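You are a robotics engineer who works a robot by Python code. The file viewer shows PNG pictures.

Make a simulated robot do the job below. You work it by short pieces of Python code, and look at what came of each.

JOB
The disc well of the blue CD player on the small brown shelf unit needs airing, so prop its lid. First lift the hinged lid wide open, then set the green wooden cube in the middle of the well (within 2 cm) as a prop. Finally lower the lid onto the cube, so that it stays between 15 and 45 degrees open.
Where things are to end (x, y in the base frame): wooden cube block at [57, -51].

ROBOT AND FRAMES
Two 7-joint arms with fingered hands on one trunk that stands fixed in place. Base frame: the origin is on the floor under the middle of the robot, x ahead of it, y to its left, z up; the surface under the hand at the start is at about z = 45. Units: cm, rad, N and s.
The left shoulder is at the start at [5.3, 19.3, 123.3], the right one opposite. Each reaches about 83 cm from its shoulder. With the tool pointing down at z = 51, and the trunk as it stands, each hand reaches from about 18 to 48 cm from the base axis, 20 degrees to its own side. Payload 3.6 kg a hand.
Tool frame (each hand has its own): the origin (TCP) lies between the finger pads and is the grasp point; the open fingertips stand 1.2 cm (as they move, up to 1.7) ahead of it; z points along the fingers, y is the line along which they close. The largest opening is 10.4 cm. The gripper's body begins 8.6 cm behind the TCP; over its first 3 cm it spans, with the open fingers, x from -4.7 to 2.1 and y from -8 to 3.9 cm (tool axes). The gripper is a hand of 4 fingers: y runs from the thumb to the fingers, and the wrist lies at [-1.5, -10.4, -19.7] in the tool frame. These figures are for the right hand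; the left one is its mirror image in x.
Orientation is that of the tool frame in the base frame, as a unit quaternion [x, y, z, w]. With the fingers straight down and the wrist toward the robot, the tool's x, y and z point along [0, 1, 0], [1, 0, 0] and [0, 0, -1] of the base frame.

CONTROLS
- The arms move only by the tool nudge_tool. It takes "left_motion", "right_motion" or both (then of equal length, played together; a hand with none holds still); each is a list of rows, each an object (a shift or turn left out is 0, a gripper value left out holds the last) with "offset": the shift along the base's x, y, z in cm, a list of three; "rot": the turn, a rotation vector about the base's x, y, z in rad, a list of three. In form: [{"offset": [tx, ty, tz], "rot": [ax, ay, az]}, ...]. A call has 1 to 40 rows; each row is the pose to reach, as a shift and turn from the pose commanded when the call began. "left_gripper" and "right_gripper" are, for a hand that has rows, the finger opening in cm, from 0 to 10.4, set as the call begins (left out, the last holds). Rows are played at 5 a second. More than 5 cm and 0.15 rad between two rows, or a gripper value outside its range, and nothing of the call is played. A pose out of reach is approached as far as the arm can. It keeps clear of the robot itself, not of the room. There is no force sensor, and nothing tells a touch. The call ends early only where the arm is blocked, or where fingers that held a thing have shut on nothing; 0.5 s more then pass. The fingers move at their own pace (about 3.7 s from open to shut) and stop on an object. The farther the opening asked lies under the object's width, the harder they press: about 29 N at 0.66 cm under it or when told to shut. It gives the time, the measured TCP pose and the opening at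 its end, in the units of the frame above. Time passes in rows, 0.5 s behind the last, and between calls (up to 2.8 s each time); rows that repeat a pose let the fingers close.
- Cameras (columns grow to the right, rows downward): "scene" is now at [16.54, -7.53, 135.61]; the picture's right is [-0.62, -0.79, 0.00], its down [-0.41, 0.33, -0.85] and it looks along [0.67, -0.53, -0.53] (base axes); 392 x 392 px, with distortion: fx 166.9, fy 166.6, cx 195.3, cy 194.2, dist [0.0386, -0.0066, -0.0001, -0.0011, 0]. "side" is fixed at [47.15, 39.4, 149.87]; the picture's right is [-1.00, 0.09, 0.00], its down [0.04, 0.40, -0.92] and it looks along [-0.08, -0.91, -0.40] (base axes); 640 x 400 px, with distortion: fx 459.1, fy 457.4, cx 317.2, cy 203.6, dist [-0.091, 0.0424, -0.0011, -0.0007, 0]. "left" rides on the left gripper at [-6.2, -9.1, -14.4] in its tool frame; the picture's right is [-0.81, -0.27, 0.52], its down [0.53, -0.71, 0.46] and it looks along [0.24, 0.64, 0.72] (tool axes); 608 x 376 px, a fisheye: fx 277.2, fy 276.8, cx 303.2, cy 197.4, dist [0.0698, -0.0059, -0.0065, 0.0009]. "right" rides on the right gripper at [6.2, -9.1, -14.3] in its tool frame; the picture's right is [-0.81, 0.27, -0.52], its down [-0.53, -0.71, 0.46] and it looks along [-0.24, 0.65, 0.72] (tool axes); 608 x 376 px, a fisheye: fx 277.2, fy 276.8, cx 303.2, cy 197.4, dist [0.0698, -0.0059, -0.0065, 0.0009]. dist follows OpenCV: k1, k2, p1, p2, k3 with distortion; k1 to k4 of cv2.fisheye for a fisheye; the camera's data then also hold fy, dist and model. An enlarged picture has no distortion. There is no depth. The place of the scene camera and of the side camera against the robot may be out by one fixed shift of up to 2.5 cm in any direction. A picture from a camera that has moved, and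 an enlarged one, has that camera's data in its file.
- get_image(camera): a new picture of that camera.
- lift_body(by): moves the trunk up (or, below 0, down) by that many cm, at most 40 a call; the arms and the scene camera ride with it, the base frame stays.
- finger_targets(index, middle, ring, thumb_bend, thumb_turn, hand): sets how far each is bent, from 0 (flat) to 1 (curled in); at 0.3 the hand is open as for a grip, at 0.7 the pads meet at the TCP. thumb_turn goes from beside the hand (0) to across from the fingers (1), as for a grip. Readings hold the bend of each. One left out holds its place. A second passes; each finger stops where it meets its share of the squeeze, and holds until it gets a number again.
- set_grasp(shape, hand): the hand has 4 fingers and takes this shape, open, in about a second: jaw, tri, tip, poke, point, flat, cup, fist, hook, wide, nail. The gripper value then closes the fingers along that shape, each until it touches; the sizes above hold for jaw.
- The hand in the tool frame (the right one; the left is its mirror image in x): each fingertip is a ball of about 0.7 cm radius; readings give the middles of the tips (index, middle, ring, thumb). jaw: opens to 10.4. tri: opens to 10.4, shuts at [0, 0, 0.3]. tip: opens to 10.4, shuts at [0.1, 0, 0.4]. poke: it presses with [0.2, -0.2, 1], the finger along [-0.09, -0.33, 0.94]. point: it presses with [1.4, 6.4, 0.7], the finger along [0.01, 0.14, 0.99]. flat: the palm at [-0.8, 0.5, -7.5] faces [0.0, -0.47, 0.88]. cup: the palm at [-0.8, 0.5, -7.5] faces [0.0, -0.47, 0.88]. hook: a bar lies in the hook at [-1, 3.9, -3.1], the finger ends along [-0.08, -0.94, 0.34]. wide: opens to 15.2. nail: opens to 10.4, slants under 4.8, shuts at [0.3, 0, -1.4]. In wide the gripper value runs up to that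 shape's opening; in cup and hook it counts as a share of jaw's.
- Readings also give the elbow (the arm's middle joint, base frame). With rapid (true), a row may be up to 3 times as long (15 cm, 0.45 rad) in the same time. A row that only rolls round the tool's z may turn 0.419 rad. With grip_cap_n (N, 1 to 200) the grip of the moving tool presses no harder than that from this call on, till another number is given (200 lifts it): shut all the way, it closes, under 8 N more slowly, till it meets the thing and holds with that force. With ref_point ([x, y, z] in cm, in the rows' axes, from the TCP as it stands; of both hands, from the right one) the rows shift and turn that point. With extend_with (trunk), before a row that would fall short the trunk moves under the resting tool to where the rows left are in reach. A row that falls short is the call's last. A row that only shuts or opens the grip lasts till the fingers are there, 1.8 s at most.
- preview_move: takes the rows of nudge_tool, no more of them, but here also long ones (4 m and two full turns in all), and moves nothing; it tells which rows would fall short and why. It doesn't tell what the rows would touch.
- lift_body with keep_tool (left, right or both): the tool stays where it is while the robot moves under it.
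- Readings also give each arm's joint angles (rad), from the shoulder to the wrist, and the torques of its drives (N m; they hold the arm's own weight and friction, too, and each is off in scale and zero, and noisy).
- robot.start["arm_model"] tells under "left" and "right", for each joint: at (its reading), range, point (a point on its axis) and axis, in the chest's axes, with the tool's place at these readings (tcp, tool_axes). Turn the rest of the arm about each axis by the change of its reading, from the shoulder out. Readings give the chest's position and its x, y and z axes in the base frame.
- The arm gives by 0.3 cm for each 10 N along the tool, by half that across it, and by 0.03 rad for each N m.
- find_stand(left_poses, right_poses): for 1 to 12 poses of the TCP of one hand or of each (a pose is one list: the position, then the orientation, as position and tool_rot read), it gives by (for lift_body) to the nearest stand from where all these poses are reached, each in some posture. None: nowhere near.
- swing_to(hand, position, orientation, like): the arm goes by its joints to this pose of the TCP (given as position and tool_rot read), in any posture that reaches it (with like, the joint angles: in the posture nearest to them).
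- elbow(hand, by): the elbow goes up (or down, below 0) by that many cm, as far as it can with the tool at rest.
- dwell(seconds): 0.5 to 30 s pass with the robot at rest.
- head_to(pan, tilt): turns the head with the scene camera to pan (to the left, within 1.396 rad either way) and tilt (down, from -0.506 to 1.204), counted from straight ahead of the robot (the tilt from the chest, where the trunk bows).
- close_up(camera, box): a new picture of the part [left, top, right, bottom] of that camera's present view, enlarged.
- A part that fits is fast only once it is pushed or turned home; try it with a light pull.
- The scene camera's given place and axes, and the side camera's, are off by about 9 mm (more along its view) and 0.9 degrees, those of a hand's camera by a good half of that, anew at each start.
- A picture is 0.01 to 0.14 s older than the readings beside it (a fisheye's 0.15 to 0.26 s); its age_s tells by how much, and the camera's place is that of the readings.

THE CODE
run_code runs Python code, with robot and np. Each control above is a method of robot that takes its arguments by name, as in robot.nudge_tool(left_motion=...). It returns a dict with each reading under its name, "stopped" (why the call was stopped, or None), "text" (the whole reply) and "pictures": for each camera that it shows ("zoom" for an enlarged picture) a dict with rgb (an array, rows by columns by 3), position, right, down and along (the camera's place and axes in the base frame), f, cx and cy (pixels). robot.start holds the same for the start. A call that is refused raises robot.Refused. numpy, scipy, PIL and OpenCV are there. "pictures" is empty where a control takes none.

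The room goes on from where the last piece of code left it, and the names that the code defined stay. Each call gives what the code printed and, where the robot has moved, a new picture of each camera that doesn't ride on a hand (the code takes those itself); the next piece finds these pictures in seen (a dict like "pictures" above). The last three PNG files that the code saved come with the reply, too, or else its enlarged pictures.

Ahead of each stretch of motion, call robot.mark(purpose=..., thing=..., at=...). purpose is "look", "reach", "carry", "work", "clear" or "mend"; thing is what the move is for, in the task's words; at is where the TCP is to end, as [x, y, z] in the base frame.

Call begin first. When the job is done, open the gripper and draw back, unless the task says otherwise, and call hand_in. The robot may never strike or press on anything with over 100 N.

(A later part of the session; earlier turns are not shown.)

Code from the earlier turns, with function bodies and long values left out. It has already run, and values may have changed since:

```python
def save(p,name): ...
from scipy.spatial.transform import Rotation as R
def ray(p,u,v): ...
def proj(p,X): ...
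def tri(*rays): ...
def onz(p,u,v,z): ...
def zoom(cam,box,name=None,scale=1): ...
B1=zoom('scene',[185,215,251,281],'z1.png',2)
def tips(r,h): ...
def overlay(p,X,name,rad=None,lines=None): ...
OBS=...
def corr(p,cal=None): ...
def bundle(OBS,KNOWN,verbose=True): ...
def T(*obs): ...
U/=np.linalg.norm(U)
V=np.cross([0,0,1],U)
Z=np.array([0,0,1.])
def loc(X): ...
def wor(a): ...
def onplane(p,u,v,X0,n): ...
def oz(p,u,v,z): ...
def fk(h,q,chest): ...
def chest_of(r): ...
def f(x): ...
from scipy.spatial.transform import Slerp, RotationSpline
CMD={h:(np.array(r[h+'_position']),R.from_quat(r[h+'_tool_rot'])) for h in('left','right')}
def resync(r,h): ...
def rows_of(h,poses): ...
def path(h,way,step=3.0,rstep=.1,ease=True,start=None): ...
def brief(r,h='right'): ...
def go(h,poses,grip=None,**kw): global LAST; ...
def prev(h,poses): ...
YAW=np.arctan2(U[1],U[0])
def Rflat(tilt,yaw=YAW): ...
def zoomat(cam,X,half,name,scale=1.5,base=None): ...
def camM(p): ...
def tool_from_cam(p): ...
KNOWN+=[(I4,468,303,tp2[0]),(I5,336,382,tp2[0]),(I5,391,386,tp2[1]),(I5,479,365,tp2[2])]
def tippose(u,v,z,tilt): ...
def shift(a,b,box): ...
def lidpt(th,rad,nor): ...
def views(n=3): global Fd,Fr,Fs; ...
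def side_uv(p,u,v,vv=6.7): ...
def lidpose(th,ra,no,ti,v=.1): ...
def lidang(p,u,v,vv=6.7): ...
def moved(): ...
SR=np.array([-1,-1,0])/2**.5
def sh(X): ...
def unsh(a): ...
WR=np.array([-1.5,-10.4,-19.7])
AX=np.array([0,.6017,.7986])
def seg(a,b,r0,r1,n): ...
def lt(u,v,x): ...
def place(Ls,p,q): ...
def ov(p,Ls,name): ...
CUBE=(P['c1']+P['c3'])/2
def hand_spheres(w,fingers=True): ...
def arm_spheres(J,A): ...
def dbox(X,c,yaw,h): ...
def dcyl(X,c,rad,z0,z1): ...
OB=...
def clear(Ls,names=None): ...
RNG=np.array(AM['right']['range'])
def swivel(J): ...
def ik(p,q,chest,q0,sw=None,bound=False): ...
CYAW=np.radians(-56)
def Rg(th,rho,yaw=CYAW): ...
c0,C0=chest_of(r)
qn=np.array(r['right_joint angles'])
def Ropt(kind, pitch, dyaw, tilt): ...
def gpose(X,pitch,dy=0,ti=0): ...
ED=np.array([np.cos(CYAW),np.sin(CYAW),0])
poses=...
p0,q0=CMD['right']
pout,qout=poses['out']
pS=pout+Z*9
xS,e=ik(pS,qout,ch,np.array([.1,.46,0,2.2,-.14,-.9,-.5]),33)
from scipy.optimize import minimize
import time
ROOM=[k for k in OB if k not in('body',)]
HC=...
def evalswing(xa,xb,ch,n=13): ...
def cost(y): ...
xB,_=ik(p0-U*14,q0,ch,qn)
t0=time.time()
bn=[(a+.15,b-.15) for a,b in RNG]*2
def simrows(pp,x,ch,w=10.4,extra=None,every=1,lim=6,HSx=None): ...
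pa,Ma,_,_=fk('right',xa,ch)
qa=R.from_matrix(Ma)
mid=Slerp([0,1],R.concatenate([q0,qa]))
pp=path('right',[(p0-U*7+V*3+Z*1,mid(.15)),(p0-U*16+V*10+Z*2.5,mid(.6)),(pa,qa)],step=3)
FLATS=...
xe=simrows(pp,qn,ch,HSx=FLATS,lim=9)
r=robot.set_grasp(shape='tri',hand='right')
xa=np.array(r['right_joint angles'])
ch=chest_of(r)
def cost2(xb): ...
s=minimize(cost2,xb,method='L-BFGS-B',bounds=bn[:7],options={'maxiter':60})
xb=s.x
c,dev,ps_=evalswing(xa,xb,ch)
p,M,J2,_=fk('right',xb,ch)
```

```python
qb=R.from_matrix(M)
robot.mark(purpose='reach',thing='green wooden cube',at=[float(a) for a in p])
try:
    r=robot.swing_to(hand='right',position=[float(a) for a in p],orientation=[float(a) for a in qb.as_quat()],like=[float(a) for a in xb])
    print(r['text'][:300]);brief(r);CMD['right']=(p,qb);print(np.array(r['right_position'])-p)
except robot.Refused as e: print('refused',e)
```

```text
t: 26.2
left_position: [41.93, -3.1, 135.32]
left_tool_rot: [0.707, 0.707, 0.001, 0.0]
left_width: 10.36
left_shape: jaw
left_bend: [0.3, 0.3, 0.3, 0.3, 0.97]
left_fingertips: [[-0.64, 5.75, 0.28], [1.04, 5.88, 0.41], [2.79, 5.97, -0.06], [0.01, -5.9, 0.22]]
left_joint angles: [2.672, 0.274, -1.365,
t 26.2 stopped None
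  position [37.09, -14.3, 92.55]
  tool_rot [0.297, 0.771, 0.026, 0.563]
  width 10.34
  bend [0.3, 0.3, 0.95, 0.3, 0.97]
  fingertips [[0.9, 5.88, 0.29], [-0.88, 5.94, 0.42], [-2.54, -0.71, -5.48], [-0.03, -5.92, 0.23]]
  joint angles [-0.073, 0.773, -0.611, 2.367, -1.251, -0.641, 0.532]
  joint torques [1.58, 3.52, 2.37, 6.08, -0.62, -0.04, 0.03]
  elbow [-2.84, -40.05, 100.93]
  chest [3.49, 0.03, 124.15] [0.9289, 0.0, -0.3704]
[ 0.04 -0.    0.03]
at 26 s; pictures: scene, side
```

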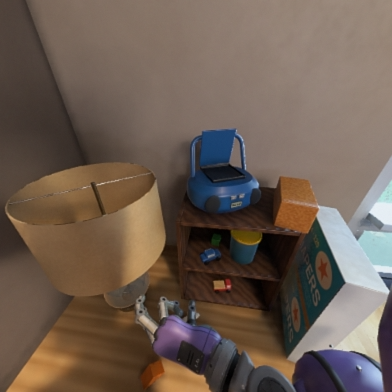

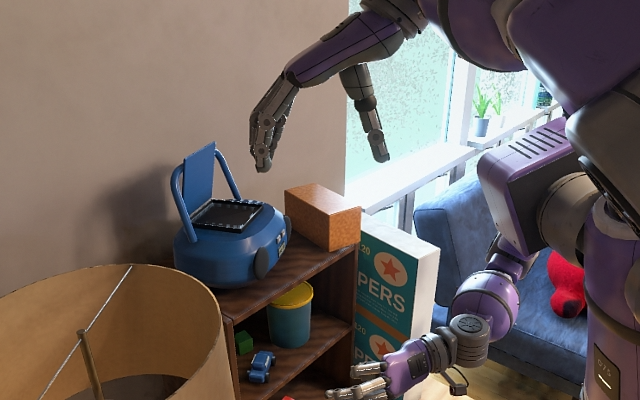

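```python
robot.mark(purpose='reach',thing='green wooden cube',at=[float(a) for a in CMD['right'][0]-Z*9])
r=robot.lift_body(by=-9);brief(r);print(r['left_position'],r['trunk travel left (down, up)'])
resync(r,'right');resync(r,'left')
def tri_spheres(w):
    L=list(hand_spheres(w,False));y=w/2+.7;k=(5.9-y)/5.2
    for x,zt in((.85,.3),(-.85,.45)):
        pip=[x,5.8-2.3*k,-4.3+.9*k];zt+=.5*np.sin(np.pi*k)
        L+=seg([x,3,-7.8],pip,1.1,1,3)[1:]+seg(pip,[x,y,zt],1,.75,4)[1:]
    L+=seg([-3,3,-7.8],[-2.8,2.3,-3.5],1.1,1,3)+seg([-2.8,2.3,-3.5],[-2.5,-.3,-4],1,.9,3)
    L+=seg([0,-2.8,-9],[0,-4.1+2.1*k,-5.2],1.6,1.3,3)+seg([0,-4.1+2.1*k,-5.2],[0,-y,.25+.4*np.sin(np.pi*k)],1.2,.8,5)[1:]
    return np.array(L)
ch=chest_of(r);x=np.array(r['right_joint angles'])
pp=path('right',[gpose(CUBE-ED*24+Z*7.5,30,5),gpose(CUBE-ED*15+Z*6.5,27)],step=2.6)
xe=simrows(pp,x,ch,HSx=tri_spheres(7.5),every=2)
pp2=path('right',[poses['above'],poses['grasp']],step=2,start=pp[-1])
xe=simrows(pp2,xe,ch,HSx=tri_spheres(7.5))
```

```text
t 27.9 stopped None
  position [37.04, -14.3, 83.62]
  tool_rot [0.296, 0.771, 0.025, 0.563]
  width 10.34
  bend [0.3, 0.3, 0.95, 0.3, 0.97]
  fingertips [[0.9, 5.88, 0.29], [-0.88, 5.94, 0.42], [-2.54, -0.71, -5.48], [-0.03, -5.92, 0.23]]
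  joint angles [-0.234, 0.384, -0.258, 2.419, -1.08, -0.204, 0.145]
  joint torques [-2.35, 1.12, 0.99, 6.52, -0.23, 0.49, 0.11]
  elbow [-10.75, -30.39, 90.79]
  chest [5.85, -0.05, 114.8] [0.8629, -0.0001, -0.5054]
[41.97, -3.23, 126.35] [-37.1, 16.5]
0 [ 37.2  -14.97  83.44] [-0.22  0.41 -0.26  2.42 -1.06 -0.25  0.13] 19 {}
2 [ 38.1  -18.13  82.59] [-0.18  0.51 -0.26  2.43 -0.92 -0.42  0.08] 34 {}
4 [ 39.65 -22.37  81.56] [-0.1   0.62 -0.25  2.43 -0.74 -0.62  0.  ] 46 {}
6 [ 41.47 -26.48  80.68] [ 0.    0.69 -0.23  2.39 -0.57 -0.79 -0.07] 52 {}
8 [ 43.47 -30.46  79.95] [ 0.12  0.74 -0.22  2.33 -0.43 -0.92 -0.13] 55 {}
10 [ 45.9  -34.29  79.37] [ 0.16  0.76 -0.17  2.22 -0.4  -0.87 -0.1 ] 59 {'left': 5.7}
12 [ 47.92 -36.96  79.03] [ 0.22  0.77 -0.16  2.12 -0.38 -0.83 -0.09] 60 {'left': 4.9, 'car': 4.7}
13 [ 48.35 -37.5   78.97] [ 0.23  0.77 -0.16  2.1  -0.38 -0.82 -0.09] 60 {'left': 4.6, 'car': 4.3}
0 [ 48.7  -38.02  78.97] [ 0.24  0.78 -0.15  2.09 -0.37 -0.81 -0.09] 60 {'left': 4.5, 'car': 4.0, 'diaper': 5.7}
1 [ 49.37 -39.02  78.93] [ 0.26  0.8  -0.15  2.06 -0.35 -0.78 -0.09] 62 {'left': 4.5, 'car': 3.4, 'diaper': 5.0}
2 [ 50.29 -40.39  78.82] [ 0.28  0.82 -0.14  2.01 -0.33 -0.75 -0.08] 63 {'left': 4.7, 'jar': 5.3, 'car': 2.6, 'diaper': 4.1}
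3 [ 51.32 -41.92  78.62] [ 0.31  0.83 -0.14  1.95 -0.3  -0.7  -0.08] 64 {'left': 5.0, 'jar': 4.0, 'car': 2.1, 'diaper': 3.3}
4 [ 52.3  -43.37  78.34] [ 0.34  0.85 -0.14  1.89 -0.29 -0.66 -0.08] 65 {'top': 5.8, 'left': 5.3, 'jar': 3.0, 'car': 2.3, 'diaper': 2.7}
5 [ 53.21 -44.72  77.99] [ 0.37  0.86 -0.15  1.83 -0.27 -0.61 -0.08] 66 {'top': 5.5, 'mid': 5.9, 'left': 5.7, 'jar': 2.2, 'car': 2.7, 'diaper': 2.2}
6 [ 54.07 -45.98  77.59] [ 0.41  0.86 -0.16  1.76 -0.25 -0.57 -0.08] 66 {'top': 5.0, 'mid': 5.5, 'left': 5.9, 'jar': 1.7, 'car': 3.0, 'diaper': 1.6}
7 [ 54.87 -47.15  76.79] [ 0.46  0.88 -0.2   1.7  -0.19 -0.55 -0.09] 67 {'top': 3.9, 'mid': 4.7, 'jar': 1.4, 'car': 3.0, 'diaper': 0.8}
8 [ 55.62 -48.24  75.54] [ 0.52  0.88 -0.24  1.62 -0.14 -0.52 -0.1 ] 68 {'top': 3.2, 'mid': 3.4, 'jar': 1.4, 'car': 2.3, 'diaper': 0.5}
9 [ 56.21 -49.1   74.24] [ 0.57  0.88 -0.27  1.54 -0.11 -0.49 -0.12] 68 {'top': 3.1, 'mid': 2.1, 'jar': 1.5, 'car': 1.8, 'diaper': 0.5}
10 [ 56.6  -49.67  73.25] [ 0.6   0.87 -0.3   1.48 -0.08 -0.47 -0.13] 69 {'top': 3.3, 'mid': 1.1, 'jar': 1.6, 'car': 1.1, 'diaper': 0.7}
11 [ 56.79 -49.94  72.75] [ 0.62  0.87 -0.32  1.45 -0.07 -0.45 -0.13] 69 {'top': 3.5, 'mid': 0.5, 'jar': 1.7, 'car': 0.7, 'diaper': 0.8}
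at 28 s; pictures: scene, side
```

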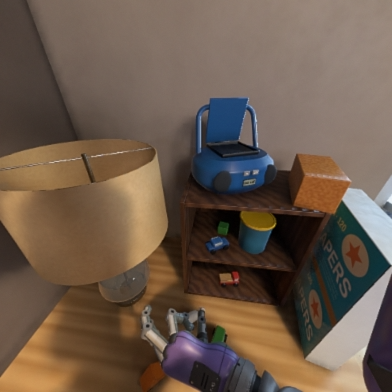

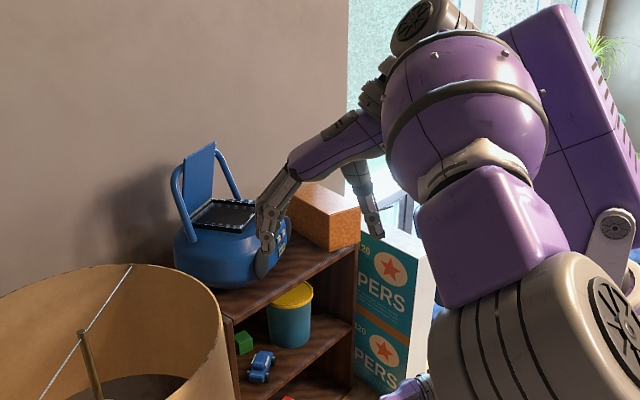

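```python
N1=zoomat('scene',CUBE-ED*5,33,'z1.png',2)
robot.mark(purpose='reach',thing='green wooden cube',at=[float(a) for a in pp[-1][0]])
r=go('right',pp,grip=7.5)
pr4=dict(robot.get_image(camera='right')['pictures']['right']);pr4['cam']='right';save(pr4,'r.png')
N2=zoomat('right',CUBE,55,'z2.png',1.5,base=pr4)
```

```text
err [ 0.02 -0.01 -0.02] [-0.03  0.25  0.09]
t 31.1 stopped None
  position [48.37, -37.51, 78.95]
  tool_rot [0.399, 0.754, -0.246, 0.46]
  width 7.42
  bend [0.41, 0.41, 0.95, 0.42, 0.99]
  fingertips [[0.8, 4.5, 0.43], [-0.82, 4.5, 0.36], [-2.48, -0.72, -5.61], [0.01, -4.54, 0.33]]
  joint angles [0.239, 0.789, -0.164, 2.103, -0.368, -0.824, -0.086]
  joint torques [4.53, 7.12, 5.22, 4.78, -0.67, 0.46, 0.1]
  elbow [3.97, -41.35, 91.64]
  chest [5.85, -0.07, 114.82] [0.863, 0.0, -0.5052]
at 31 s; pictures: scene, side, z1.png, r.png, z2.png
```

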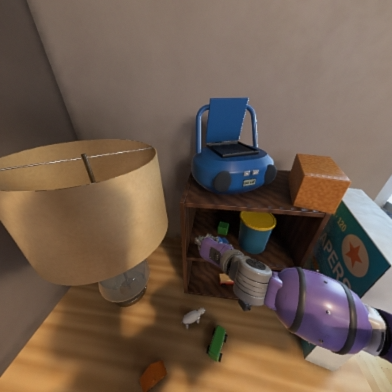

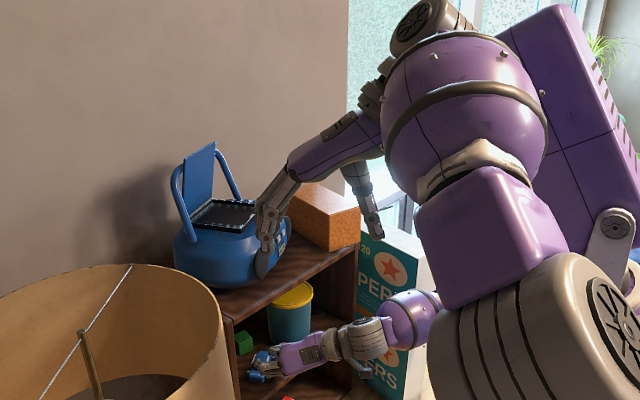

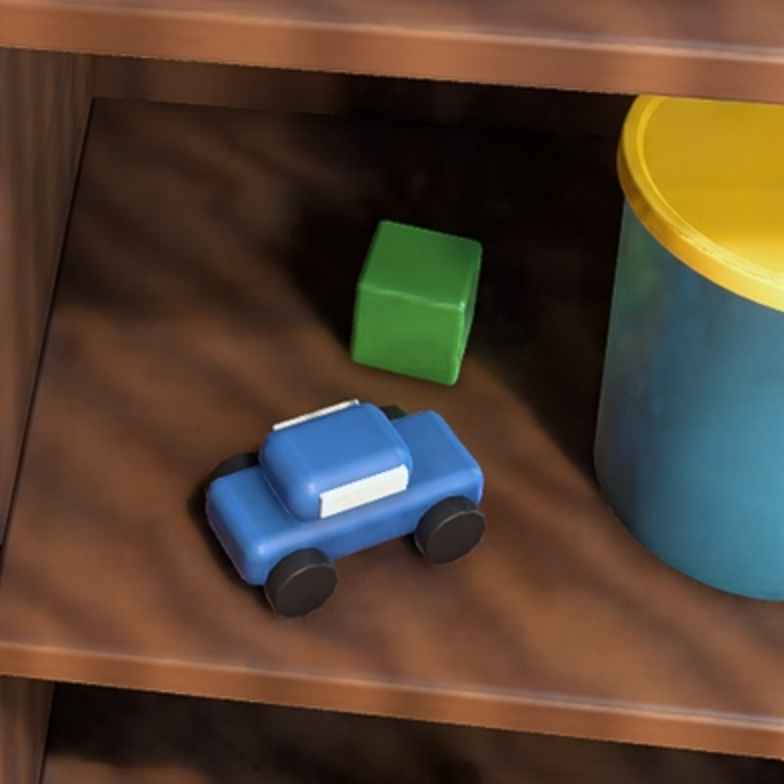

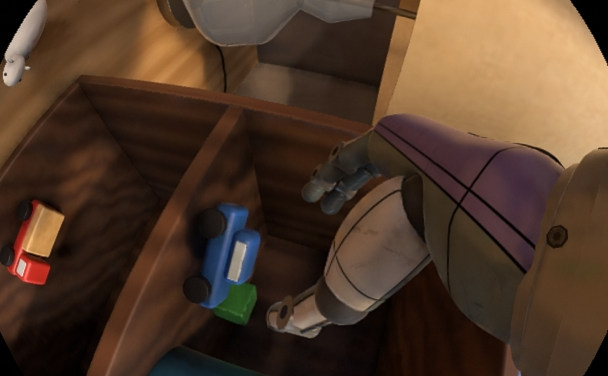

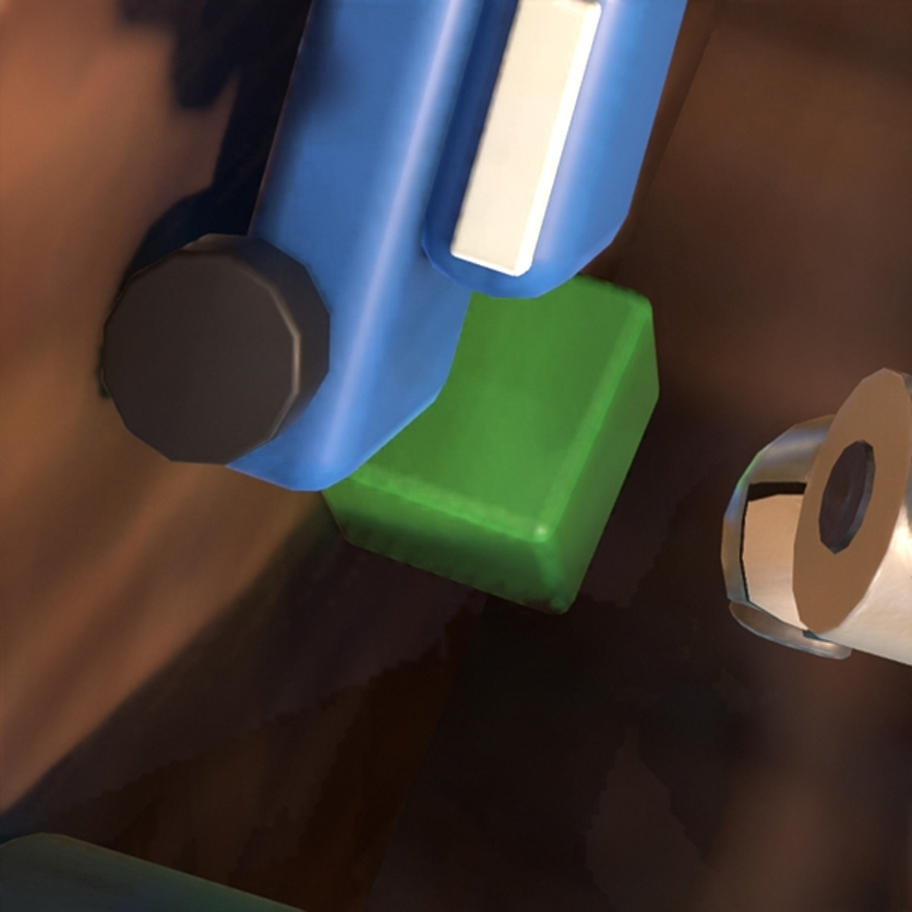

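```python
for k,uv in {'c1':(648,300),'c2':(541,535),'c3':(566,611),'wf':(201,358)}.items(): OBS[k].append((N2,)+uv)
for k,uv in {'c1':(358,286),'c2':(463,306),'c3':(481,241),'c1b':(352,361),'c2b':(455,385),'wf':(451,532),'wr':(303,586)}.items(): OBS[k].append((N1,)+uv)
OBS['c4']=[(N1,384,221),(N2,659,392),(B1,344,222)]
OBS['wr'].append((pr4,210,222))
P=bundle(OBS,KNOWN,False)
for k in('c1','c2','c3','c4','c1b','c2b','wf','wr','FL'): print(k,P[k],T(*OBS[k])[1])
CUBE=np.mean([P[k] for k in('c1','c2','c3','c4')],0)-Z*1.95
e=(P['c3']-P['c2']+P['c4']-P['c1']);f_=(P['c1']-P['c2']+P['c4']-P['c3']);print(CUBE,np.degrees(np.arctan2(e[1],e[0])),np.degrees(np.arctan2(f_[1],f_[0]))-90,np.linalg.norm(e)/2,np.linalg.norm(f_)/2)
x=np.array(r['right_joint angles']);ch=chest_of(r)
for sw in(50,40,35):
    x2,_=ik(*CMD['right'],ch,x,sw);print(sw,fk('right',x2,ch)[2][3]);simrows(pp2,x2,ch,HSx=tri_spheres(7.5),every=20,lim=8)
```

```text
c1 [ 57.68 -48.02  74.18] [0.07 0.1  0.08 0.08]
c2 [ 54.58 -50.17  74.14] [0.02 0.01 0.03 0.03]
c3 [ 56.6  -53.26  74.16] [0.04 0.08 0.04 0.03]
c4 [ 59.51 -51.13  74.29] [0.01 0.02 0.03]
c1b [ 57.76 -48.15  70.3 ] [0.03 0.01 0.04]
c2b [ 54.55 -50.22  70.29] [0.04 0.05 0.02]
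wf [ 49.17 -44.24  71.5 ] [0.11 0.11 0.06 0.11 0.08]
wr [ 50.61 -38.84  71.47] [0.02 0.08 0.05 0.04 0.03]
FL [ 52.35 -42.29 108.27] [0.02 0.11 0.23 0.15 0.05]
[ 57.1  -50.64  72.24] -58.16775713273412 -54.54150016909845 3.6493580269953174 3.690244979833535
50 [  2.53 -37.64  88.88]
0 [ 48.7  -38.02  78.97] [ 0.22  0.64 -0.05  2.09 -0.3  -0.76 -0.29] 51 {'mid': 6.9, 'left': 4.5, 'jar': 7.6, 'car': 4.0, 'diaper': 7.9}
11 [ 56.79 -49.94  72.75] [ 0.59  0.8  -0.21  1.45  0.01 -0.45 -0.32] 62 {'top': 3.7, 'mid': 0.5, 'left': 6.7, 'jar': 1.7, 'car': 0.7, 'diaper': 1.9, 'player': 7.5}
40 [  1.8  -34.02  86.73]
0 [ 48.7  -38.02  78.97] [ 0.22  0.5   0.05  2.09 -0.22 -0.72 -0.51] 41 {'mid': 6.9, 'left': 4.5, 'jar': 7.6, 'car': 4.0}
11 [ 56.79 -49.94  72.75] [ 0.58  0.71 -0.09  1.45  0.11 -0.46 -0.53] 54 {'top': 3.9, 'mid': 0.5, 'left': 6.7, 'jar': 1.7, 'car': 0.7, 'diaper': 3.3, 'player': 7.8}
35 [  1.65 -32.09  85.8 ]
0 [ 48.7  -38.02  78.97] [ 0.23  0.43  0.09  2.09 -0.17 -0.7  -0.63] 36 {'mid': 6.9, 'left': 4.5, 'jar': 7.6, 'car': 4.0}
11 [ 56.79 -49.94  72.75] [ 0.57  0.66 -0.03  1.45  0.16 -0.46 -0.65] 50 {'top': 4.0, 'mid': 0.5, 'left': 6.7, 'jar': 1.7, 'car': 0.7, 'diaper': 4.2, 'player': 7.9}
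at 31 s; pictures: none, as the robot has not moved
```

```python
poses['above']=gpose(CUBE-ED*5+Z*5.2,26);poses['grasp']=gpose(CUBE+Z*.3,33,0,-2)
robot.mark(purpose='reach',thing='green wooden cube',at=[float(a) for a in poses['grasp'][0]])
r=robot.elbow(hand='right',by=-6);brief(r)
x=np.array(r['right_joint angles']);ch=chest_of(r)
pp2=path('right',[poses['above'],poses['grasp']],step=1.8)
xe=simrows(pp2,x,ch,HSx=tri_spheres(7.5),every=3)
_,_,J2,A2_=fk('right',xe,ch)
if clear(arm_spheres(J2,A2_),['diaper'])['diaper']>2.5 and np.linalg.norm(np.array(r['right_position'])-CMD['right'][0])<.4:
    r=go('right',pp2);print(tips(r,'right')-CUBE)
pr4=dict(robot.get_image(camera='right')['pictures']['right']);pr4['cam']='right';save(pr4,'r.png')
N3=zoomat('side',CUBE-ED*6+Z*4,75,'z1.png',1.5)
N4=zoomat('right',CUBE,90,'z2.png',1.4,base=pr4)
```

```text
t 32.1 stopped None
  position [48.4, -37.5, 78.94]
  tool_rot [0.397, 0.753, -0.244, 0.463]
  width 7.42
  bend [0.41, 0.41, 0.95, 0.42, 0.99]
  fingertips [[0.8, 4.5, 0.43], [-0.82, 4.5, 0.36], [-2.48, -0.72, -5.61], [0.01, -4.54, 0.33]]
  joint angles [0.218, 0.436, 0.08, 2.101, -0.185, -0.71, -0.606]
  joint torques [4.67, 4.89, 3.5, 5.95, -0.41, 0.82, 0.11]
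  elbow [1.96, -32.78, 85.92]
  chest [5.86, -0.06, 114.78] [0.8628, -0.0001, -0.5056]
0 [ 48.66 -37.97  78.97] [ 0.23  0.44  0.08  2.09 -0.18 -0.71 -0.6 ] 37 {'left': 4.5, 'car': 4.0}
3 [ 51.   -41.55  78.69] [ 0.29  0.52  0.1   1.97 -0.1  -0.65 -0.6 ] 42 {'left': 5.0, 'jar': 4.3, 'car': 2.2}
6 [ 53.52 -45.34  77.87] [ 0.37  0.59  0.09  1.8  -0.03 -0.55 -0.6 ] 46 {'top': 5.3, 'mid': 5.8, 'left': 5.9, 'jar': 1.8, 'car': 2.8, 'diaper': 5.9}
9 [ 55.65 -48.48  75.41] [ 0.48  0.67  0.02  1.6   0.1  -0.5  -0.61] 50 {'top': 3.4, 'mid': 3.3, 'jar': 1.3, 'car': 2.3, 'diaper': 4.2}
12 [ 56.71 -50.03  72.89] [ 0.56  0.69 -0.05  1.45  0.17 -0.44 -0.62] 52 {'top': 3.9, 'mid': 0.7, 'jar': 1.6, 'car': 0.8, 'diaper': 3.5}
err [-0.08 -0.08  0.07] [-0.42  0.06 -0.11]
t 35.1 stopped None
  position [56.63, -50.11, 72.96]
  tool_rot [0.419, 0.771, -0.241, 0.415]
  width 7.42
  bend [0.41, 0.41, 0.95, 0.42, 0.99]
  fingertips [[0.8, 4.5, 0.43], [-0.82, 4.5, 0.36], [-2.48, -0.72, -5.61], [0.01, -4.54, 0.33]]
  joint angles [0.56, 0.698, -0.051, 1.459, 0.155, -0.445, -0.606]
  joint torques [8.76, 9.56, 5.13, 4.88, -0.1, 0.85, 0.06]
  elbow [11.21, -39.4, 89.85]
  chest [5.86, -0.08, 114.78] [0.8627, 0.0, -0.5056]
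[[ 3.29  2.98 -0.29]
 [ 3.75  2.31  1.11]
 [-2.78  3.08  5.85]
 [-4.16 -2.12  0.64]]
at 35 s; pictures: scene, side, r.png, z1.png, z2.png
```

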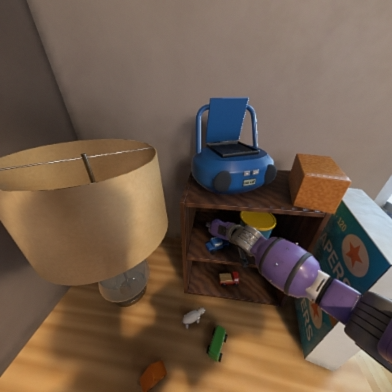

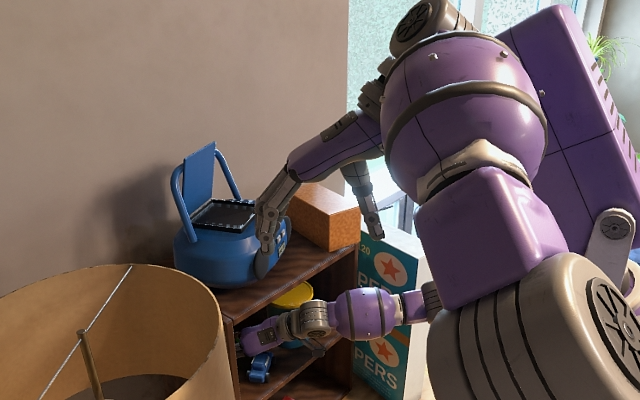

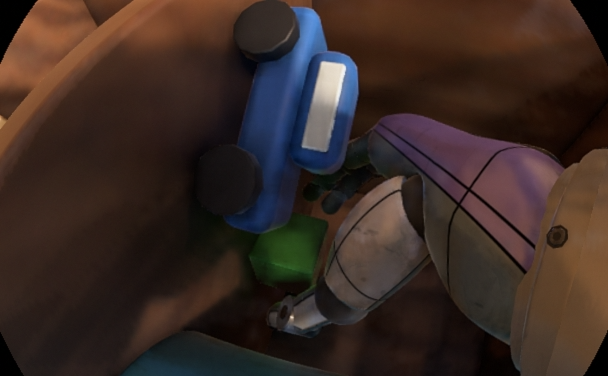

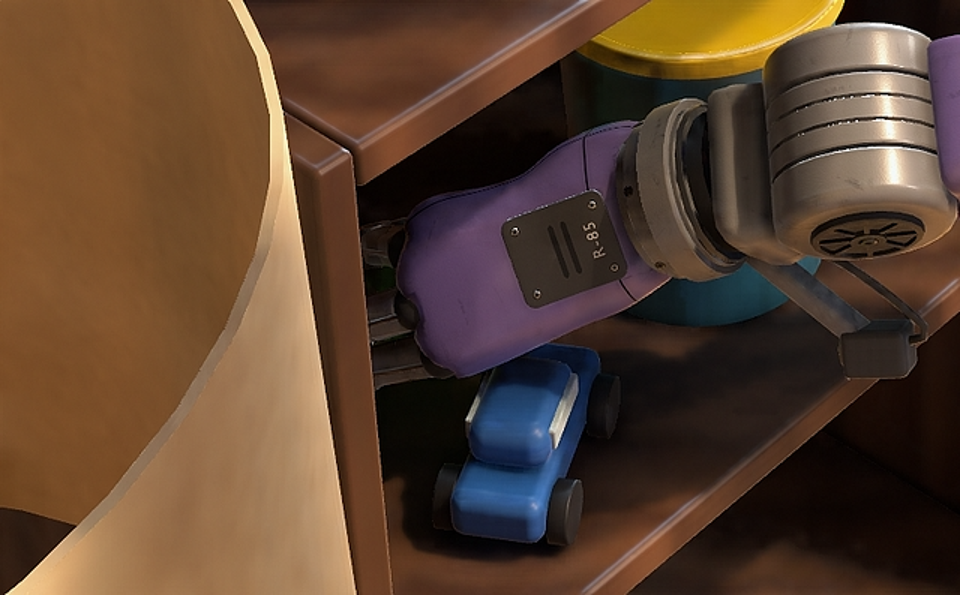

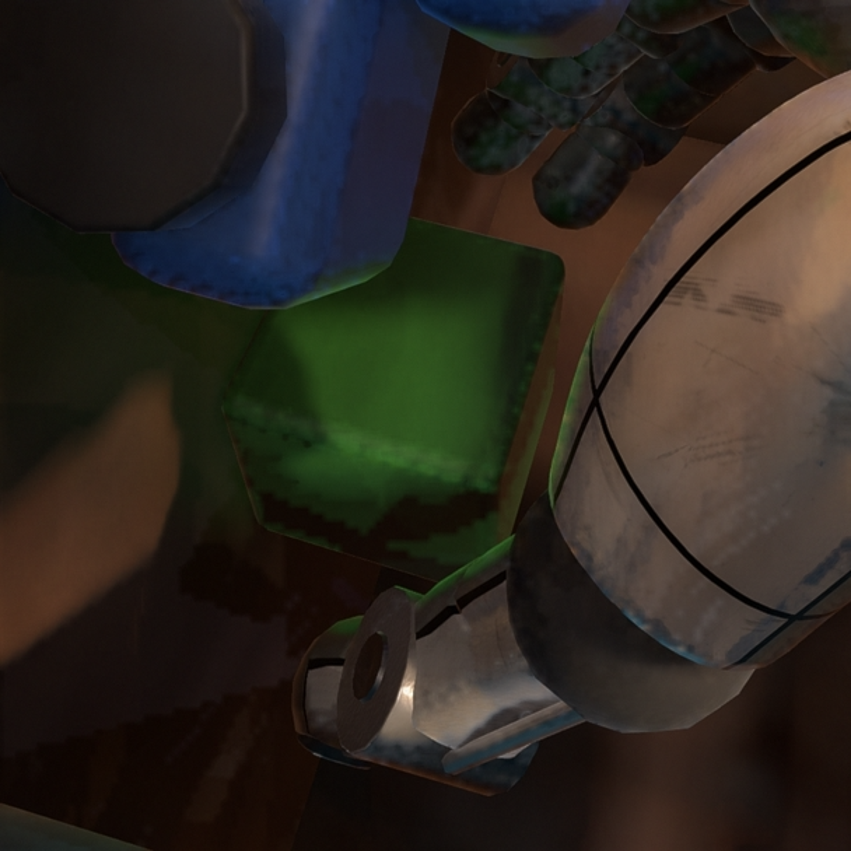

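```python
def cube_lines(c,q,h=1.93):
    Vt=np.array([[a,b,cc] for a in(-h,h) for b in(-h,h) for cc in(-h,h)]);W=c+q.apply(Vt)
    return [W[[i,j]] for i in range(8) for j in range(i) if np.sum(Vt[i]!=Vt[j])==1]
QC=R.from_euler('z',CYAW)
print(proj(corr(N4),[P['c1'],P['c2b']]))
p0,q0=CMD['right'];dl=ED*.4-Z*.22
pp=[(p0+dl*k,q0) for k in(.4,.8,1,1,1,1,1,1)]
robot.mark(purpose='reach',thing='green wooden cube',at=[float(a) for a in pp[-1][0]])
r=go('right',pp,grip=2.8,grip_cap_n=14);print(QC.inv().apply(tips(r,'right')-CUBE))
pr4=dict(robot.get_image(camera='right')['pictures']['right']);pr4['cam']='right';save(pr4,'r.png')
N5=zoom('right',[215,150,395,330],'z2.png',1.4);N5['cam']='right';overlay(corr(N5),tips(r,'right'),'z2.png',.7,cube_lines(CUBE,QC))
```

```text
[[591.47 253.69]
 [243.17 412.14]]
err [ 0.06 -0.09  0.05] [-0.33  0.01 -0.06]
t 36.9 stopped None
  position [57.0, -50.45, 72.72]
  tool_rot [0.419, 0.771, -0.24, 0.415]
  width 3.42
  bend [0.57, 0.58, 1.0, 0.56, 1.0]
  fingertips [[0.93, 2.35, 0.39], [-0.81, 2.25, 0.33], [-2.49, -0.56, -6.38], [0.01, -2.54, 0.36]]
  joint angles [0.574, 0.703, -0.063, 1.426, 0.164, -0.422, -0.609]
  joint torques [8.89, 9.36, 5.47, 4.91, -0.21, 0.81, 0.06]
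  elbow [11.61, -39.48, 89.91]
  chest [5.86, -0.07, 114.78] [0.8627, 0.0, -0.5057]
[[-0.32  2.36 -0.57]
 [ 0.57  2.27  0.93]
 [-4.25 -0.29  6.03]
 [ 0.01 -2.52  0.33]]
at 37 s; pictures: scene, side, r.png, z2.png
```

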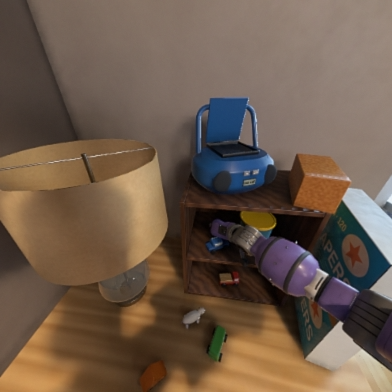

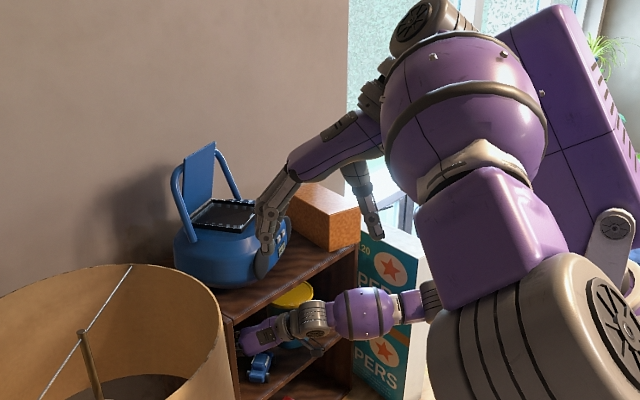

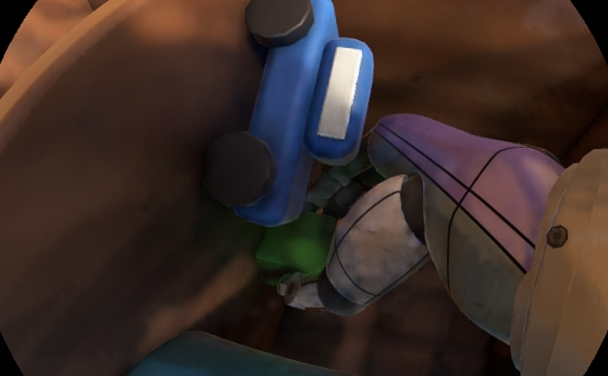

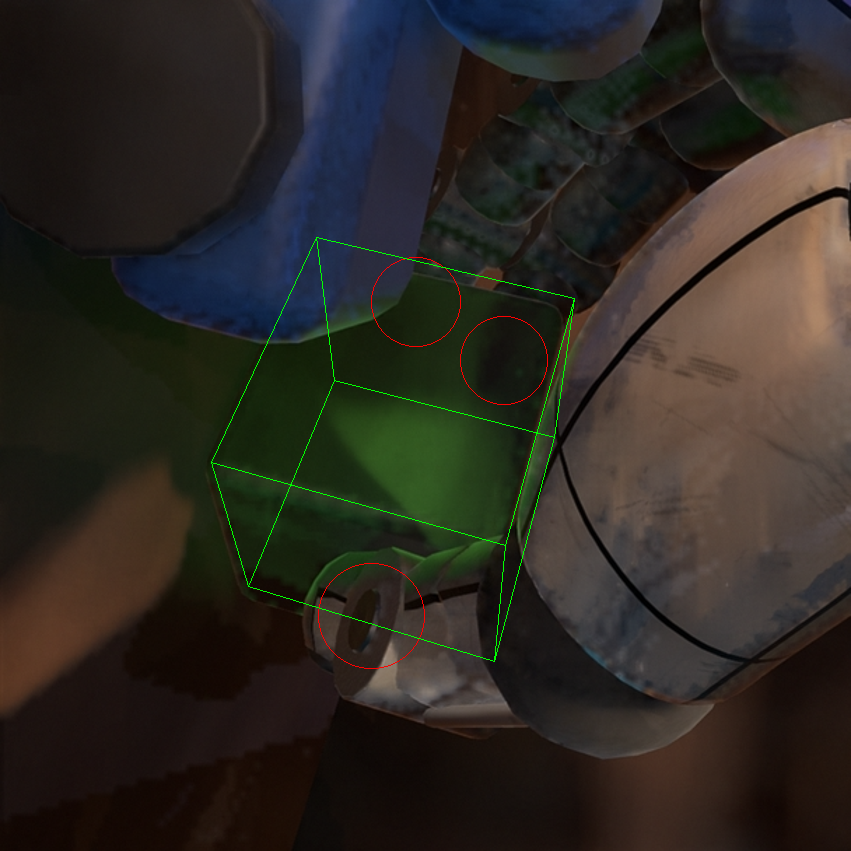

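```python
pt,qt=np.array(r['right_position']),R.from_quat(r['right_tool_rot'])
CIN=qt.inv().apply(CUBE+QC.apply([0,-.1,-.04])-pt);QIN=qt.inv()*QC;print(CIN)
CS=np.array([np.r_[CIN+QIN.apply([a,b,c_]),.5] for a in(-1.55,0,1.55) for b in(-1.55,0,1.55) for c_ in(-1.55,1.55)])
def cpose(c,q): return np.array(c)-q.apply(CIN),q
x=np.array(r['right_joint angles']);ch=chest_of(r)
way=[cpose(CUBE-ED*.7+Z*2.6,Ropt('C',30,0,-1)),cpose(CUBE-ED*3.5+Z*5.6,Ropt('C',26,0,0)),cpose(CUBE-ED*9+Z*6.9,Ropt('C',26,0,0)),cpose(CUBE-ED*16+Z*9+SR*1.5,Ropt('C',27,3,0)),cpose(unsh([-6,12.5,87]),Ropt('C',28,8,0))]
pp=path('right',way,step=2)
xe=simrows(pp,x,ch,HSx=tri_spheres(3.6),extra=CS)
QW=R.from_euler('z',YAW)*QIN.inv()
way2=[cpose(unsh([-7.5,13,99]),Ropt('C',28,16,0)),cpose(unsh([-4,14,111]),Ropt('C',29,26,0)),cpose(wor([-7,1,114.5]),Ropt('C',32,34,-1)),cpose(wor([.8,0,111]),QW),cpose(wor([1.2,0,108.7]),QW)]
print('trunk low');simrows(path('right',way2,start=pp[-1]),xe,ch,HSx=tri_spheres(3.6),extra=CS,every=2);
```

```text
[ 0.32 -0.11  0.46]
0 [ 56.92 -50.3   73.28] [ 0.57  0.71 -0.05  1.45  0.16 -0.43 -0.61] 53 {'top': 3.6, 'mid': 0.4, 'jar': 1.6, 'car': 1.2, 'diaper': 3.2}
1 [ 56.81 -50.08  74.43] [ 0.55  0.71 -0.03  1.5   0.15 -0.45 -0.6 ] 53 {'top': 3.0, 'mid': 1.6, 'jar': 1.8, 'car': 2.1, 'diaper': 3.2}
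2 [ 56.54 -49.58  75.87] [ 0.52  0.7  -0.    1.56  0.11 -0.47 -0.6 ] 52 {'top': 2.5, 'mid': 3.0, 'jar': 2.5, 'car': 2.5, 'diaper': 3.3}
3 [ 55.82 -48.52  77.44] [ 0.47  0.68  0.04  1.65  0.07 -0.5  -0.6 ] 51 {'top': 2.6, 'mid': 4.5, 'jar': 3.2, 'car': 2.2, 'diaper': 3.9}
4 [ 54.93 -47.23  78.45] [ 0.42  0.66  0.07  1.74  0.02 -0.53 -0.6 ] 49 {'top': 3.6, 'mid': 5.5, 'jar': 3.3, 'car': 2.1, 'diaper': 4.5}
5 [ 53.96 -45.71  78.94] [ 0.39  0.63  0.08  1.81 -0.01 -0.57 -0.59] 47 {'top': 4.1, 'mid': 5.9, 'jar': 3.7, 'car': 1.5, 'diaper': 5.3}
6 [ 52.89 -44.07  79.31] [ 0.35  0.6   0.09  1.88 -0.04 -0.61 -0.59] 46 {'top': 4.7, 'jar': 4.3, 'car': 1.8}
7 [ 51.73 -42.58  79.74] [ 0.31  0.57  0.1   1.96 -0.07 -0.65 -0.59] 44 {'top': 5.0, 'jar': 5.1, 'car': 2.2}
8 [ 50.41 -41.22  80.22] [ 0.26  0.56  0.11  2.03 -0.07 -0.68 -0.59] 45 {'top': 5.5, 'jar': 5.9, 'car': 2.7}
9 [ 48.99 -39.93  80.74] [ 0.21  0.55  0.12  2.1  -0.08 -0.7  -0.59] 45 {'car': 3.5}
10 [ 47.64 -38.74  81.35] [ 0.16  0.55  0.12  2.17 -0.08 -0.72 -0.59] 45 {'car': 4.3}
11 [ 46.48 -37.65  82.15] [ 0.12  0.55  0.13  2.24 -0.07 -0.75 -0.59] 46 {'car': 5.5}
12 [ 45.41 -36.64  83.25] [ 0.08  0.56  0.14  2.31 -0.06 -0.78 -0.59] 47 {}
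13 [ 44.41 -35.69  84.62] [ 0.05  0.58  0.16  2.38 -0.03 -0.81 -0.59] 48 {}
14 [ 43.63 -34.95  85.95] [ 0.02  0.6   0.18  2.44 -0.01 -0.85 -0.59] 50 {}
15 [ 43.12 -34.46  86.97] [ 0.01  0.62  0.19  2.48  0.02 -0.87 -0.59] 51 {}
16 [ 42.88 -34.23  87.5 ] [ 0.    0.63  0.2   2.5   0.03 -0.89 -0.59] 51 {}
trunk low
0 [ 42.68 -34.1   88.34] [-0.    0.65  0.22  2.52  0.06 -0.91 -0.59] 52 {'top': 5.7}
2 [ 41.93 -33.69  92.38] [-0.03  0.74  0.34  2.62  0.21 -0.98 -0.58] 57 {'top': 5.1}
4 [ 41.45 -33.54  97.88] [-0.03  0.87  0.57  2.7   0.49 -1.07 -0.58] 60 {'top': 5.2}
6 [ 41.64 -33.96 103.73] [ 0.02  0.99  0.83  2.68  0.86 -1.13 -0.63] 59 {'diaper': 4.5}
8 [ 42.52 -35.59 109.53] [ 0.11  1.11  1.01  2.55  1.2  -1.18 -0.76] 54 {'diaper': 4.0, 'player': 4.9}
10 [ 43.93 -38.19 112.53] [ 0.16  1.17  1.06  2.37  1.4  -1.18 -0.93] 52 {'diaper': 4.6, 'player': 4.4}
12 [ 46.84 -43.26 114.36] [ 0.19  1.26  1.03  2.09  1.57 -1.15 -1.18] 52 {'player': 4.8}
14 [ 50.49 -47.6  115.  ] [ 0.2   1.39  0.94  1.8   1.75 -1.09 -1.42] 59 {'player': 5.4}
16 [ 55.73 -50.33 113.04] [ 0.1   1.57  0.8   1.55  1.98 -0.89 -1.66] 74 {'player': 3.5, 'lid': 4.2}
18 [ 57.46 -51.02 110.15] [ 0.01  1.62  0.74  1.49  2.11 -0.79 -1.78] 82 {'player': 0.6, 'lid': 2.3}
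19 [ 57.53 -51.04 109.22] [-0.    1.61  0.73  1.49  2.11 -0.77 -1.8 ] 83 {'box': 5.3, 'player': -0.3, 'lid': 2.3}
at 37 s; pictures: none, as the robot has not moved
```

```python
way=[cpose(CUBE-ED*.7+Z*2.7,Ropt('C',30,0,-1)),cpose(CUBE-ED*3.5+Z*5.8,Ropt('C',26,0,0)),cpose(CUBE-ED*9+Z*7.2,Ropt('C',26,1,0)),cpose(CUBE-ED*16+Z*9+SR*2,Ropt('C',27,8,0)),cpose(unsh([-6.3,13.5,86]),Ropt('C',29,18,0))]
pp=path('right',way,step=2)
xe=simrows(pp,x,ch,HSx=tri_spheres(3.6),extra=CS,every=2)
chU=(c0,C0);st=(pp[-1][0]+Z*9,pp[-1][1])
way2=[cpose(unsh([-6,15,105]),Ropt('C',31,28,0)),cpose(unsh([-1,15,112.5]),Ropt('C',32,34,-1)),cpose(wor([-5,.5,113.5]),QW),cpose(wor([.8,0,111]),QW),cpose(wor([1.2,0,108.7]),QW)]
print('trunk up');simrows(path('right',way2,start=st),xe,chU,HSx=tri_spheres(3.6),extra=CS,every=2)
if 'every row is in reach' in prev('right',pp):
    robot.mark(purpose='carry',thing='green wooden cube',at=[float(a) for a in pp[-1][0]])
    r=go('right',pp)
    pt,qt=np.array(r['right_position']),R.from_quat(r['right_tool_rot'])
    N6=zoom('right',[215,150,395,330],'z2.png',1.4);N6['cam']='right';overlay(corr(N6),[],'z2.png',.7,cube_lines(pt+qt.apply(CIN),qt*QIN))
```

```text
0 [ 56.92 -50.31  73.28] [ 0.57  0.71 -0.06  1.45  0.16 -0.43 -0.61] 53 {'top': 3.6, 'mid': 0.4, 'jar': 1.5, 'car': 1.2, 'diaper': 3.2}
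2 [ 56.58 -49.64  75.86] [ 0.52  0.71 -0.01  1.56  0.12 -0.47 -0.6 ] 52 {'top': 2.4, 'mid': 3.0, 'jar': 2.5, 'car': 2.5, 'diaper': 3.3}
4 [ 55.04 -47.39  78.57] [ 0.42  0.66  0.07  1.73  0.03 -0.53 -0.6 ] 49 {'top': 3.4, 'mid': 5.6, 'jar': 3.3, 'car': 2.3, 'diaper': 4.4}
6 [ 53.07 -44.3   79.54] [ 0.35  0.62  0.09  1.88 -0.02 -0.61 -0.59] 47 {'top': 4.4, 'jar': 4.2, 'car': 2.0, 'diaper': 5.7}
8 [ 50.58 -41.54  80.4 ] [ 0.25  0.61  0.11  2.02 -0.03 -0.64 -0.59] 48 {'top': 5.1, 'jar': 5.6, 'car': 2.9}
10 [ 47.6  -39.26  81.31] [ 0.11  0.64  0.15  2.15  0.   -0.64 -0.59] 53 {'car': 4.3}
12 [ 45.01 -37.21  82.87] [-0.02  0.69  0.2   2.28  0.07 -0.63 -0.58] 59 {}
14 [ 42.88 -35.51  85.17] [-0.15  0.76  0.29  2.4   0.16 -0.62 -0.58] 66 {'diaper': 5.9}
16 [ 41.92 -34.75  86.51] [-0.22  0.8   0.35  2.45  0.21 -0.61 -0.58] 70 {'diaper': 5.8}
trunk up
0 [ 41.73 -34.76  96.37] [-0.28  0.84  0.31  2.4   0.25 -0.63 -0.59] 69 {'top': 4.1, 'player': 5.9}
2 [ 41.18 -35.11 100.41] [-0.44  0.96  0.55  2.46  0.47 -0.61 -0.62] 76 {'top': 5.2}
4 [ 41.05 -36.07 105.56] [-0.64  1.05  0.92  2.46  0.92 -0.57 -0.83] 80 {}
6 [ 42.74 -37.89 111.  ] [-0.64  1.13  1.15  2.36  1.32 -0.66 -1.06] 76 {'player': 4.6}
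8 [ 45.54 -40.79 113.3 ] [-0.59  1.23  1.18  2.18  1.56 -0.7  -1.27] 75 {'player': 3.9}
10 [ 48.88 -45.45 113.87] [-0.55  1.33  1.14  1.93  1.77 -0.71 -1.51] 77 {'player': 4.3}
12 [ 52.9  -49.09 113.89] [-0.54  1.48  1.06  1.68  2.   -0.68 -1.74] 82 {'player': 4.3}
14 [ 57.12 -50.9  111.58] [-0.65  1.64  1.    1.46  2.3  -0.58 -2.01] 93 {'player': 2.0, 'lid': 2.7}
16 [ 57.53 -51.04 109.22] [-0.72  1.66  0.99  1.44  2.42 -0.52 -2.13] 97 {'box': 5.3, 'player': -0.4, 'lid': 2.2}
every row is in reach
right fingertips at the last pose, as now bent (base frame): [[43.3, -32.9, 85.4], [44.0, -33.4, 87.0], [38.2, -32.6, 91.6], [40.5, -37.0, 86.3]]
err [ 0.14 -0.07 -0.05] [ 0.02  0.21 -0.11]
t 40.8 stopped None
  position [42.06, -34.82, 86.46]
  tool_rot [0.281, 0.815, -0.166, 0.478]
  width 3.4
  bend [0.57, 0.58, 1.0, 0.55, 1.0]
  fingertips [[0.93, 2.35, 0.39], [-0.81, 2.25, 0.33], [-2.51, -0.51, -6.58], [0.11, -2.73, 0.32]]
  joint angles [-0.22, 0.805, 0.351, 2.447, 0.209, -0.614, -0.578]
  joint torques [1.03, 5.63, 5.25, 4.86, -0.45, 0.73, 0.06]
  elbow [-4.7, -42.35, 96.65]
  chest [5.85, -0.07, 114.82] [0.863, 0.0, -0.5052]
at 41 s; pictures: scene, side, z2.png
```

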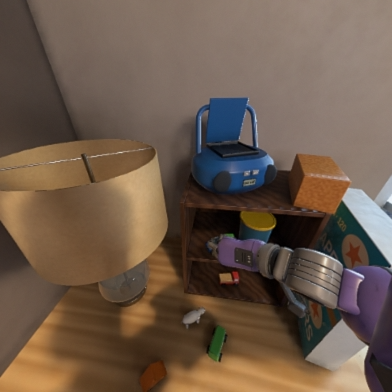

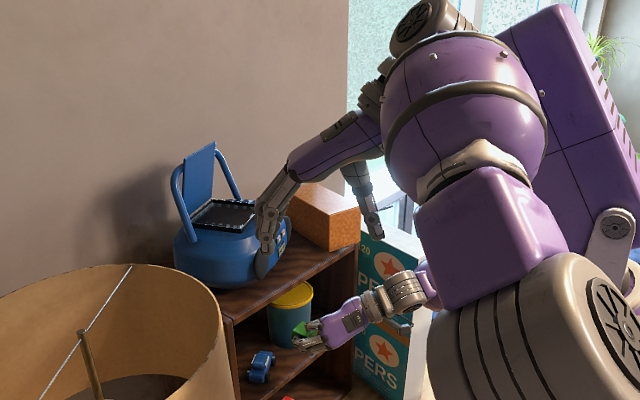

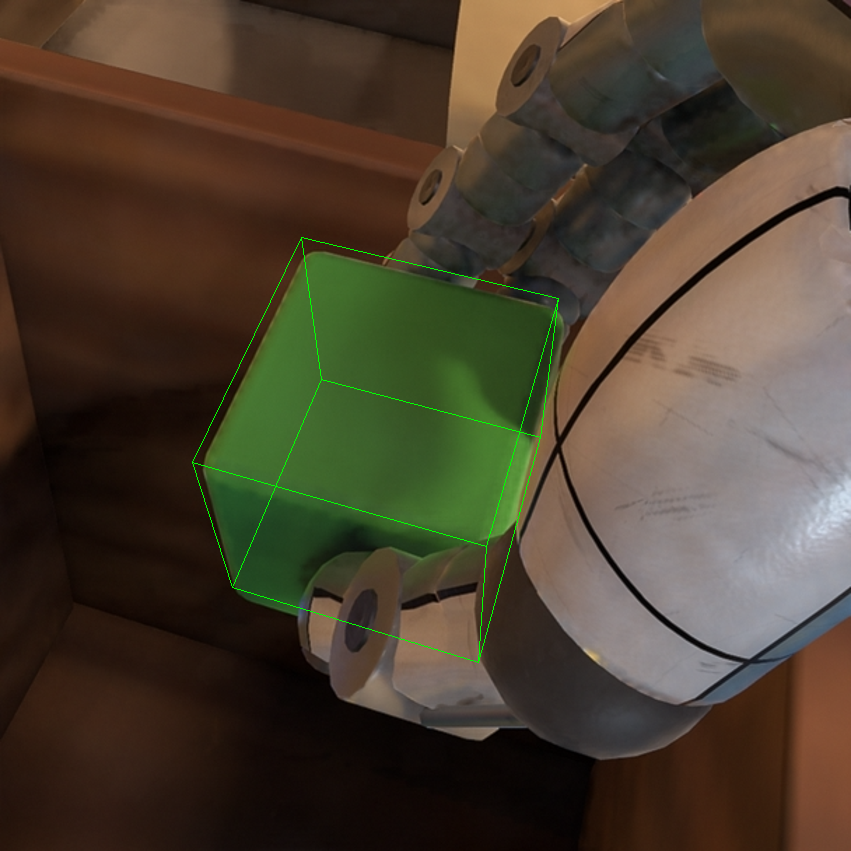

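```python
robot.mark(purpose='carry',thing='green wooden cube',at=[float(a) for a in cpose(wor([1.2,0,108.7]),QW)[0]])
r=robot.lift_body(by=14);brief(r);print(r['left_position'],r['trunk travel left (down, up)'])
resync(r,'right');resync(r,'left')
x=np.array(r['right_joint angles']);ch=chest_of(r)
way2=[cpose(unsh([-5.5,14.5,107]),Ropt('C',31,26,0)),cpose(unsh([0,15,112.8]),Ropt('C',32,33,-1)),cpose(wor([-5,.5,113.3]),QW),cpose(wor([1.1,-.1,110.6]),QW)]
pp=path('right',way2,step=2.6)
xe=simrows(pp,x,ch,HSx=tri_spheres(3.6),extra=CS,every=2)
ok='every row is in reach' in prev('right',pp)
if ok and abs(CMD['right'][0][2]-100.5)<2:
    robot.mark(purpose='carry',thing='green wooden cube',at=[float(a) for a in pp[-1][0]])
    r=go('right',pp)
pt,qt=np.array(r['right_position']),R.from_quat(r['right_tool_rot'])
W1=zoomat('side',wor([2,0,110]),60,'z1.png');W2=zoomat('scene',wor([2,0,110]),33,'z2.png',2)
W3=zoom('right',[170,130,390,350],'z3.png',1.5);W3['cam']='right'
```

```text
t 43.0 stopped None
  position [41.88, -34.75, 100.18]
  tool_rot [0.281, 0.814, -0.167, 0.48]
  width 3.39
  bend [0.58, 0.58, 1.0, 0.55, 1.0]
  fingertips [[0.93, 2.35, 0.39], [-0.81, 2.25, 0.33], [-2.53, -0.41, -6.63], [0.03, -2.67, 0.32]]
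  joint angles [-0.279, 0.906, 0.138, 2.297, 0.131, -0.632, -0.459]
  joint torques [3.08, 7.85, 5.91, 4.73, -0.4, 0.69, 0.1]
  elbow [-4.17, -44.08, 111.13]
  chest [0.59, 0.05, 129.43] [0.9747, 0.0, -0.2234]
[42.07, -3.06, 140.13] [-51.1, 2.5]
0 [ 41.85 -34.77 100.98] [-0.3   0.94  0.17  2.31  0.16 -0.63 -0.46] 71 {'top': 5.4, 'player': 5.8}
2 [ 41.77 -35.26 104.6 ] [-0.44  1.08  0.36  2.35  0.36 -0.59 -0.47] 78 {'player': 5.8}
4 [ 42.   -36.61 108.97] [-0.67  1.18  0.72  2.34  0.75 -0.51 -0.67] 83 {'player': 5.2}
6 [ 44.42 -39.32 112.86] [-0.73  1.27  0.93  2.19  1.24 -0.5  -1.04] 83 {'player': 4.1}
8 [ 47.1  -42.82 113.58] [-0.7   1.34  0.92  2.    1.59 -0.5  -1.38] 84 {'player': 4.0}
10 [ 50.19 -46.95 113.79] [-0.63  1.46  0.83  1.75  1.95 -0.5  -1.74] 88 {'player': 4.2}
12 [ 53.75 -49.65 113.32] [-0.71  1.63  0.79  1.52  2.39 -0.46 -2.11] 98 {'player': 3.8}
14 [ 56.75 -50.92 111.54] [-0.94  1.76  0.9   1.34  2.73 -0.45 -2.39] 105 {'player': 2.0, 'lid': 3.0}
15 [ 57.4  -51.1  111.12] [-0.99  1.79  0.92  1.3   2.79 -0.46 -2.44] 106 {'player': 1.5, 'lid': 2.3}
every row is in reach
right fingertips at the last pose, as now bent (base frame): [[58.1, -48.9, 110.3], [59.0, -49.2, 111.8], [53.4, -49.8, 117.0], [56.7, -53.7, 111.2]]
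err [0.06 0.08 0.2 ] [-0.09 -0.08  0.12]
t 46.7 stopped None
  position [57.46, -51.02, 111.32]
  tool_rot [0.157, 0.863, -0.099, 0.47]
  width 3.36
  bend [0.58, 0.58, 1.0, 0.56, 1.0]
  fingertips [[0.93, 2.35, 0.39], [-0.81, 2.25, 0.33], [-2.53, -0.41, -6.63], [0.07, -2.74, 0.27]]
  joint angles [-0.958, 1.787, 0.899, 1.307, 2.784, -0.459, -2.433]
  joint torques [11.17, 4.86, 7.67, -0.81, 0.33, 0.42, 0.05]
  elbow [11.45, -49.23, 130.45]
  chest [0.58, 0.06, 129.2] [0.9739, 0.0, -0.2269]
at 47 s; pictures: scene, side, z1.png, z2.png, z3.png
```

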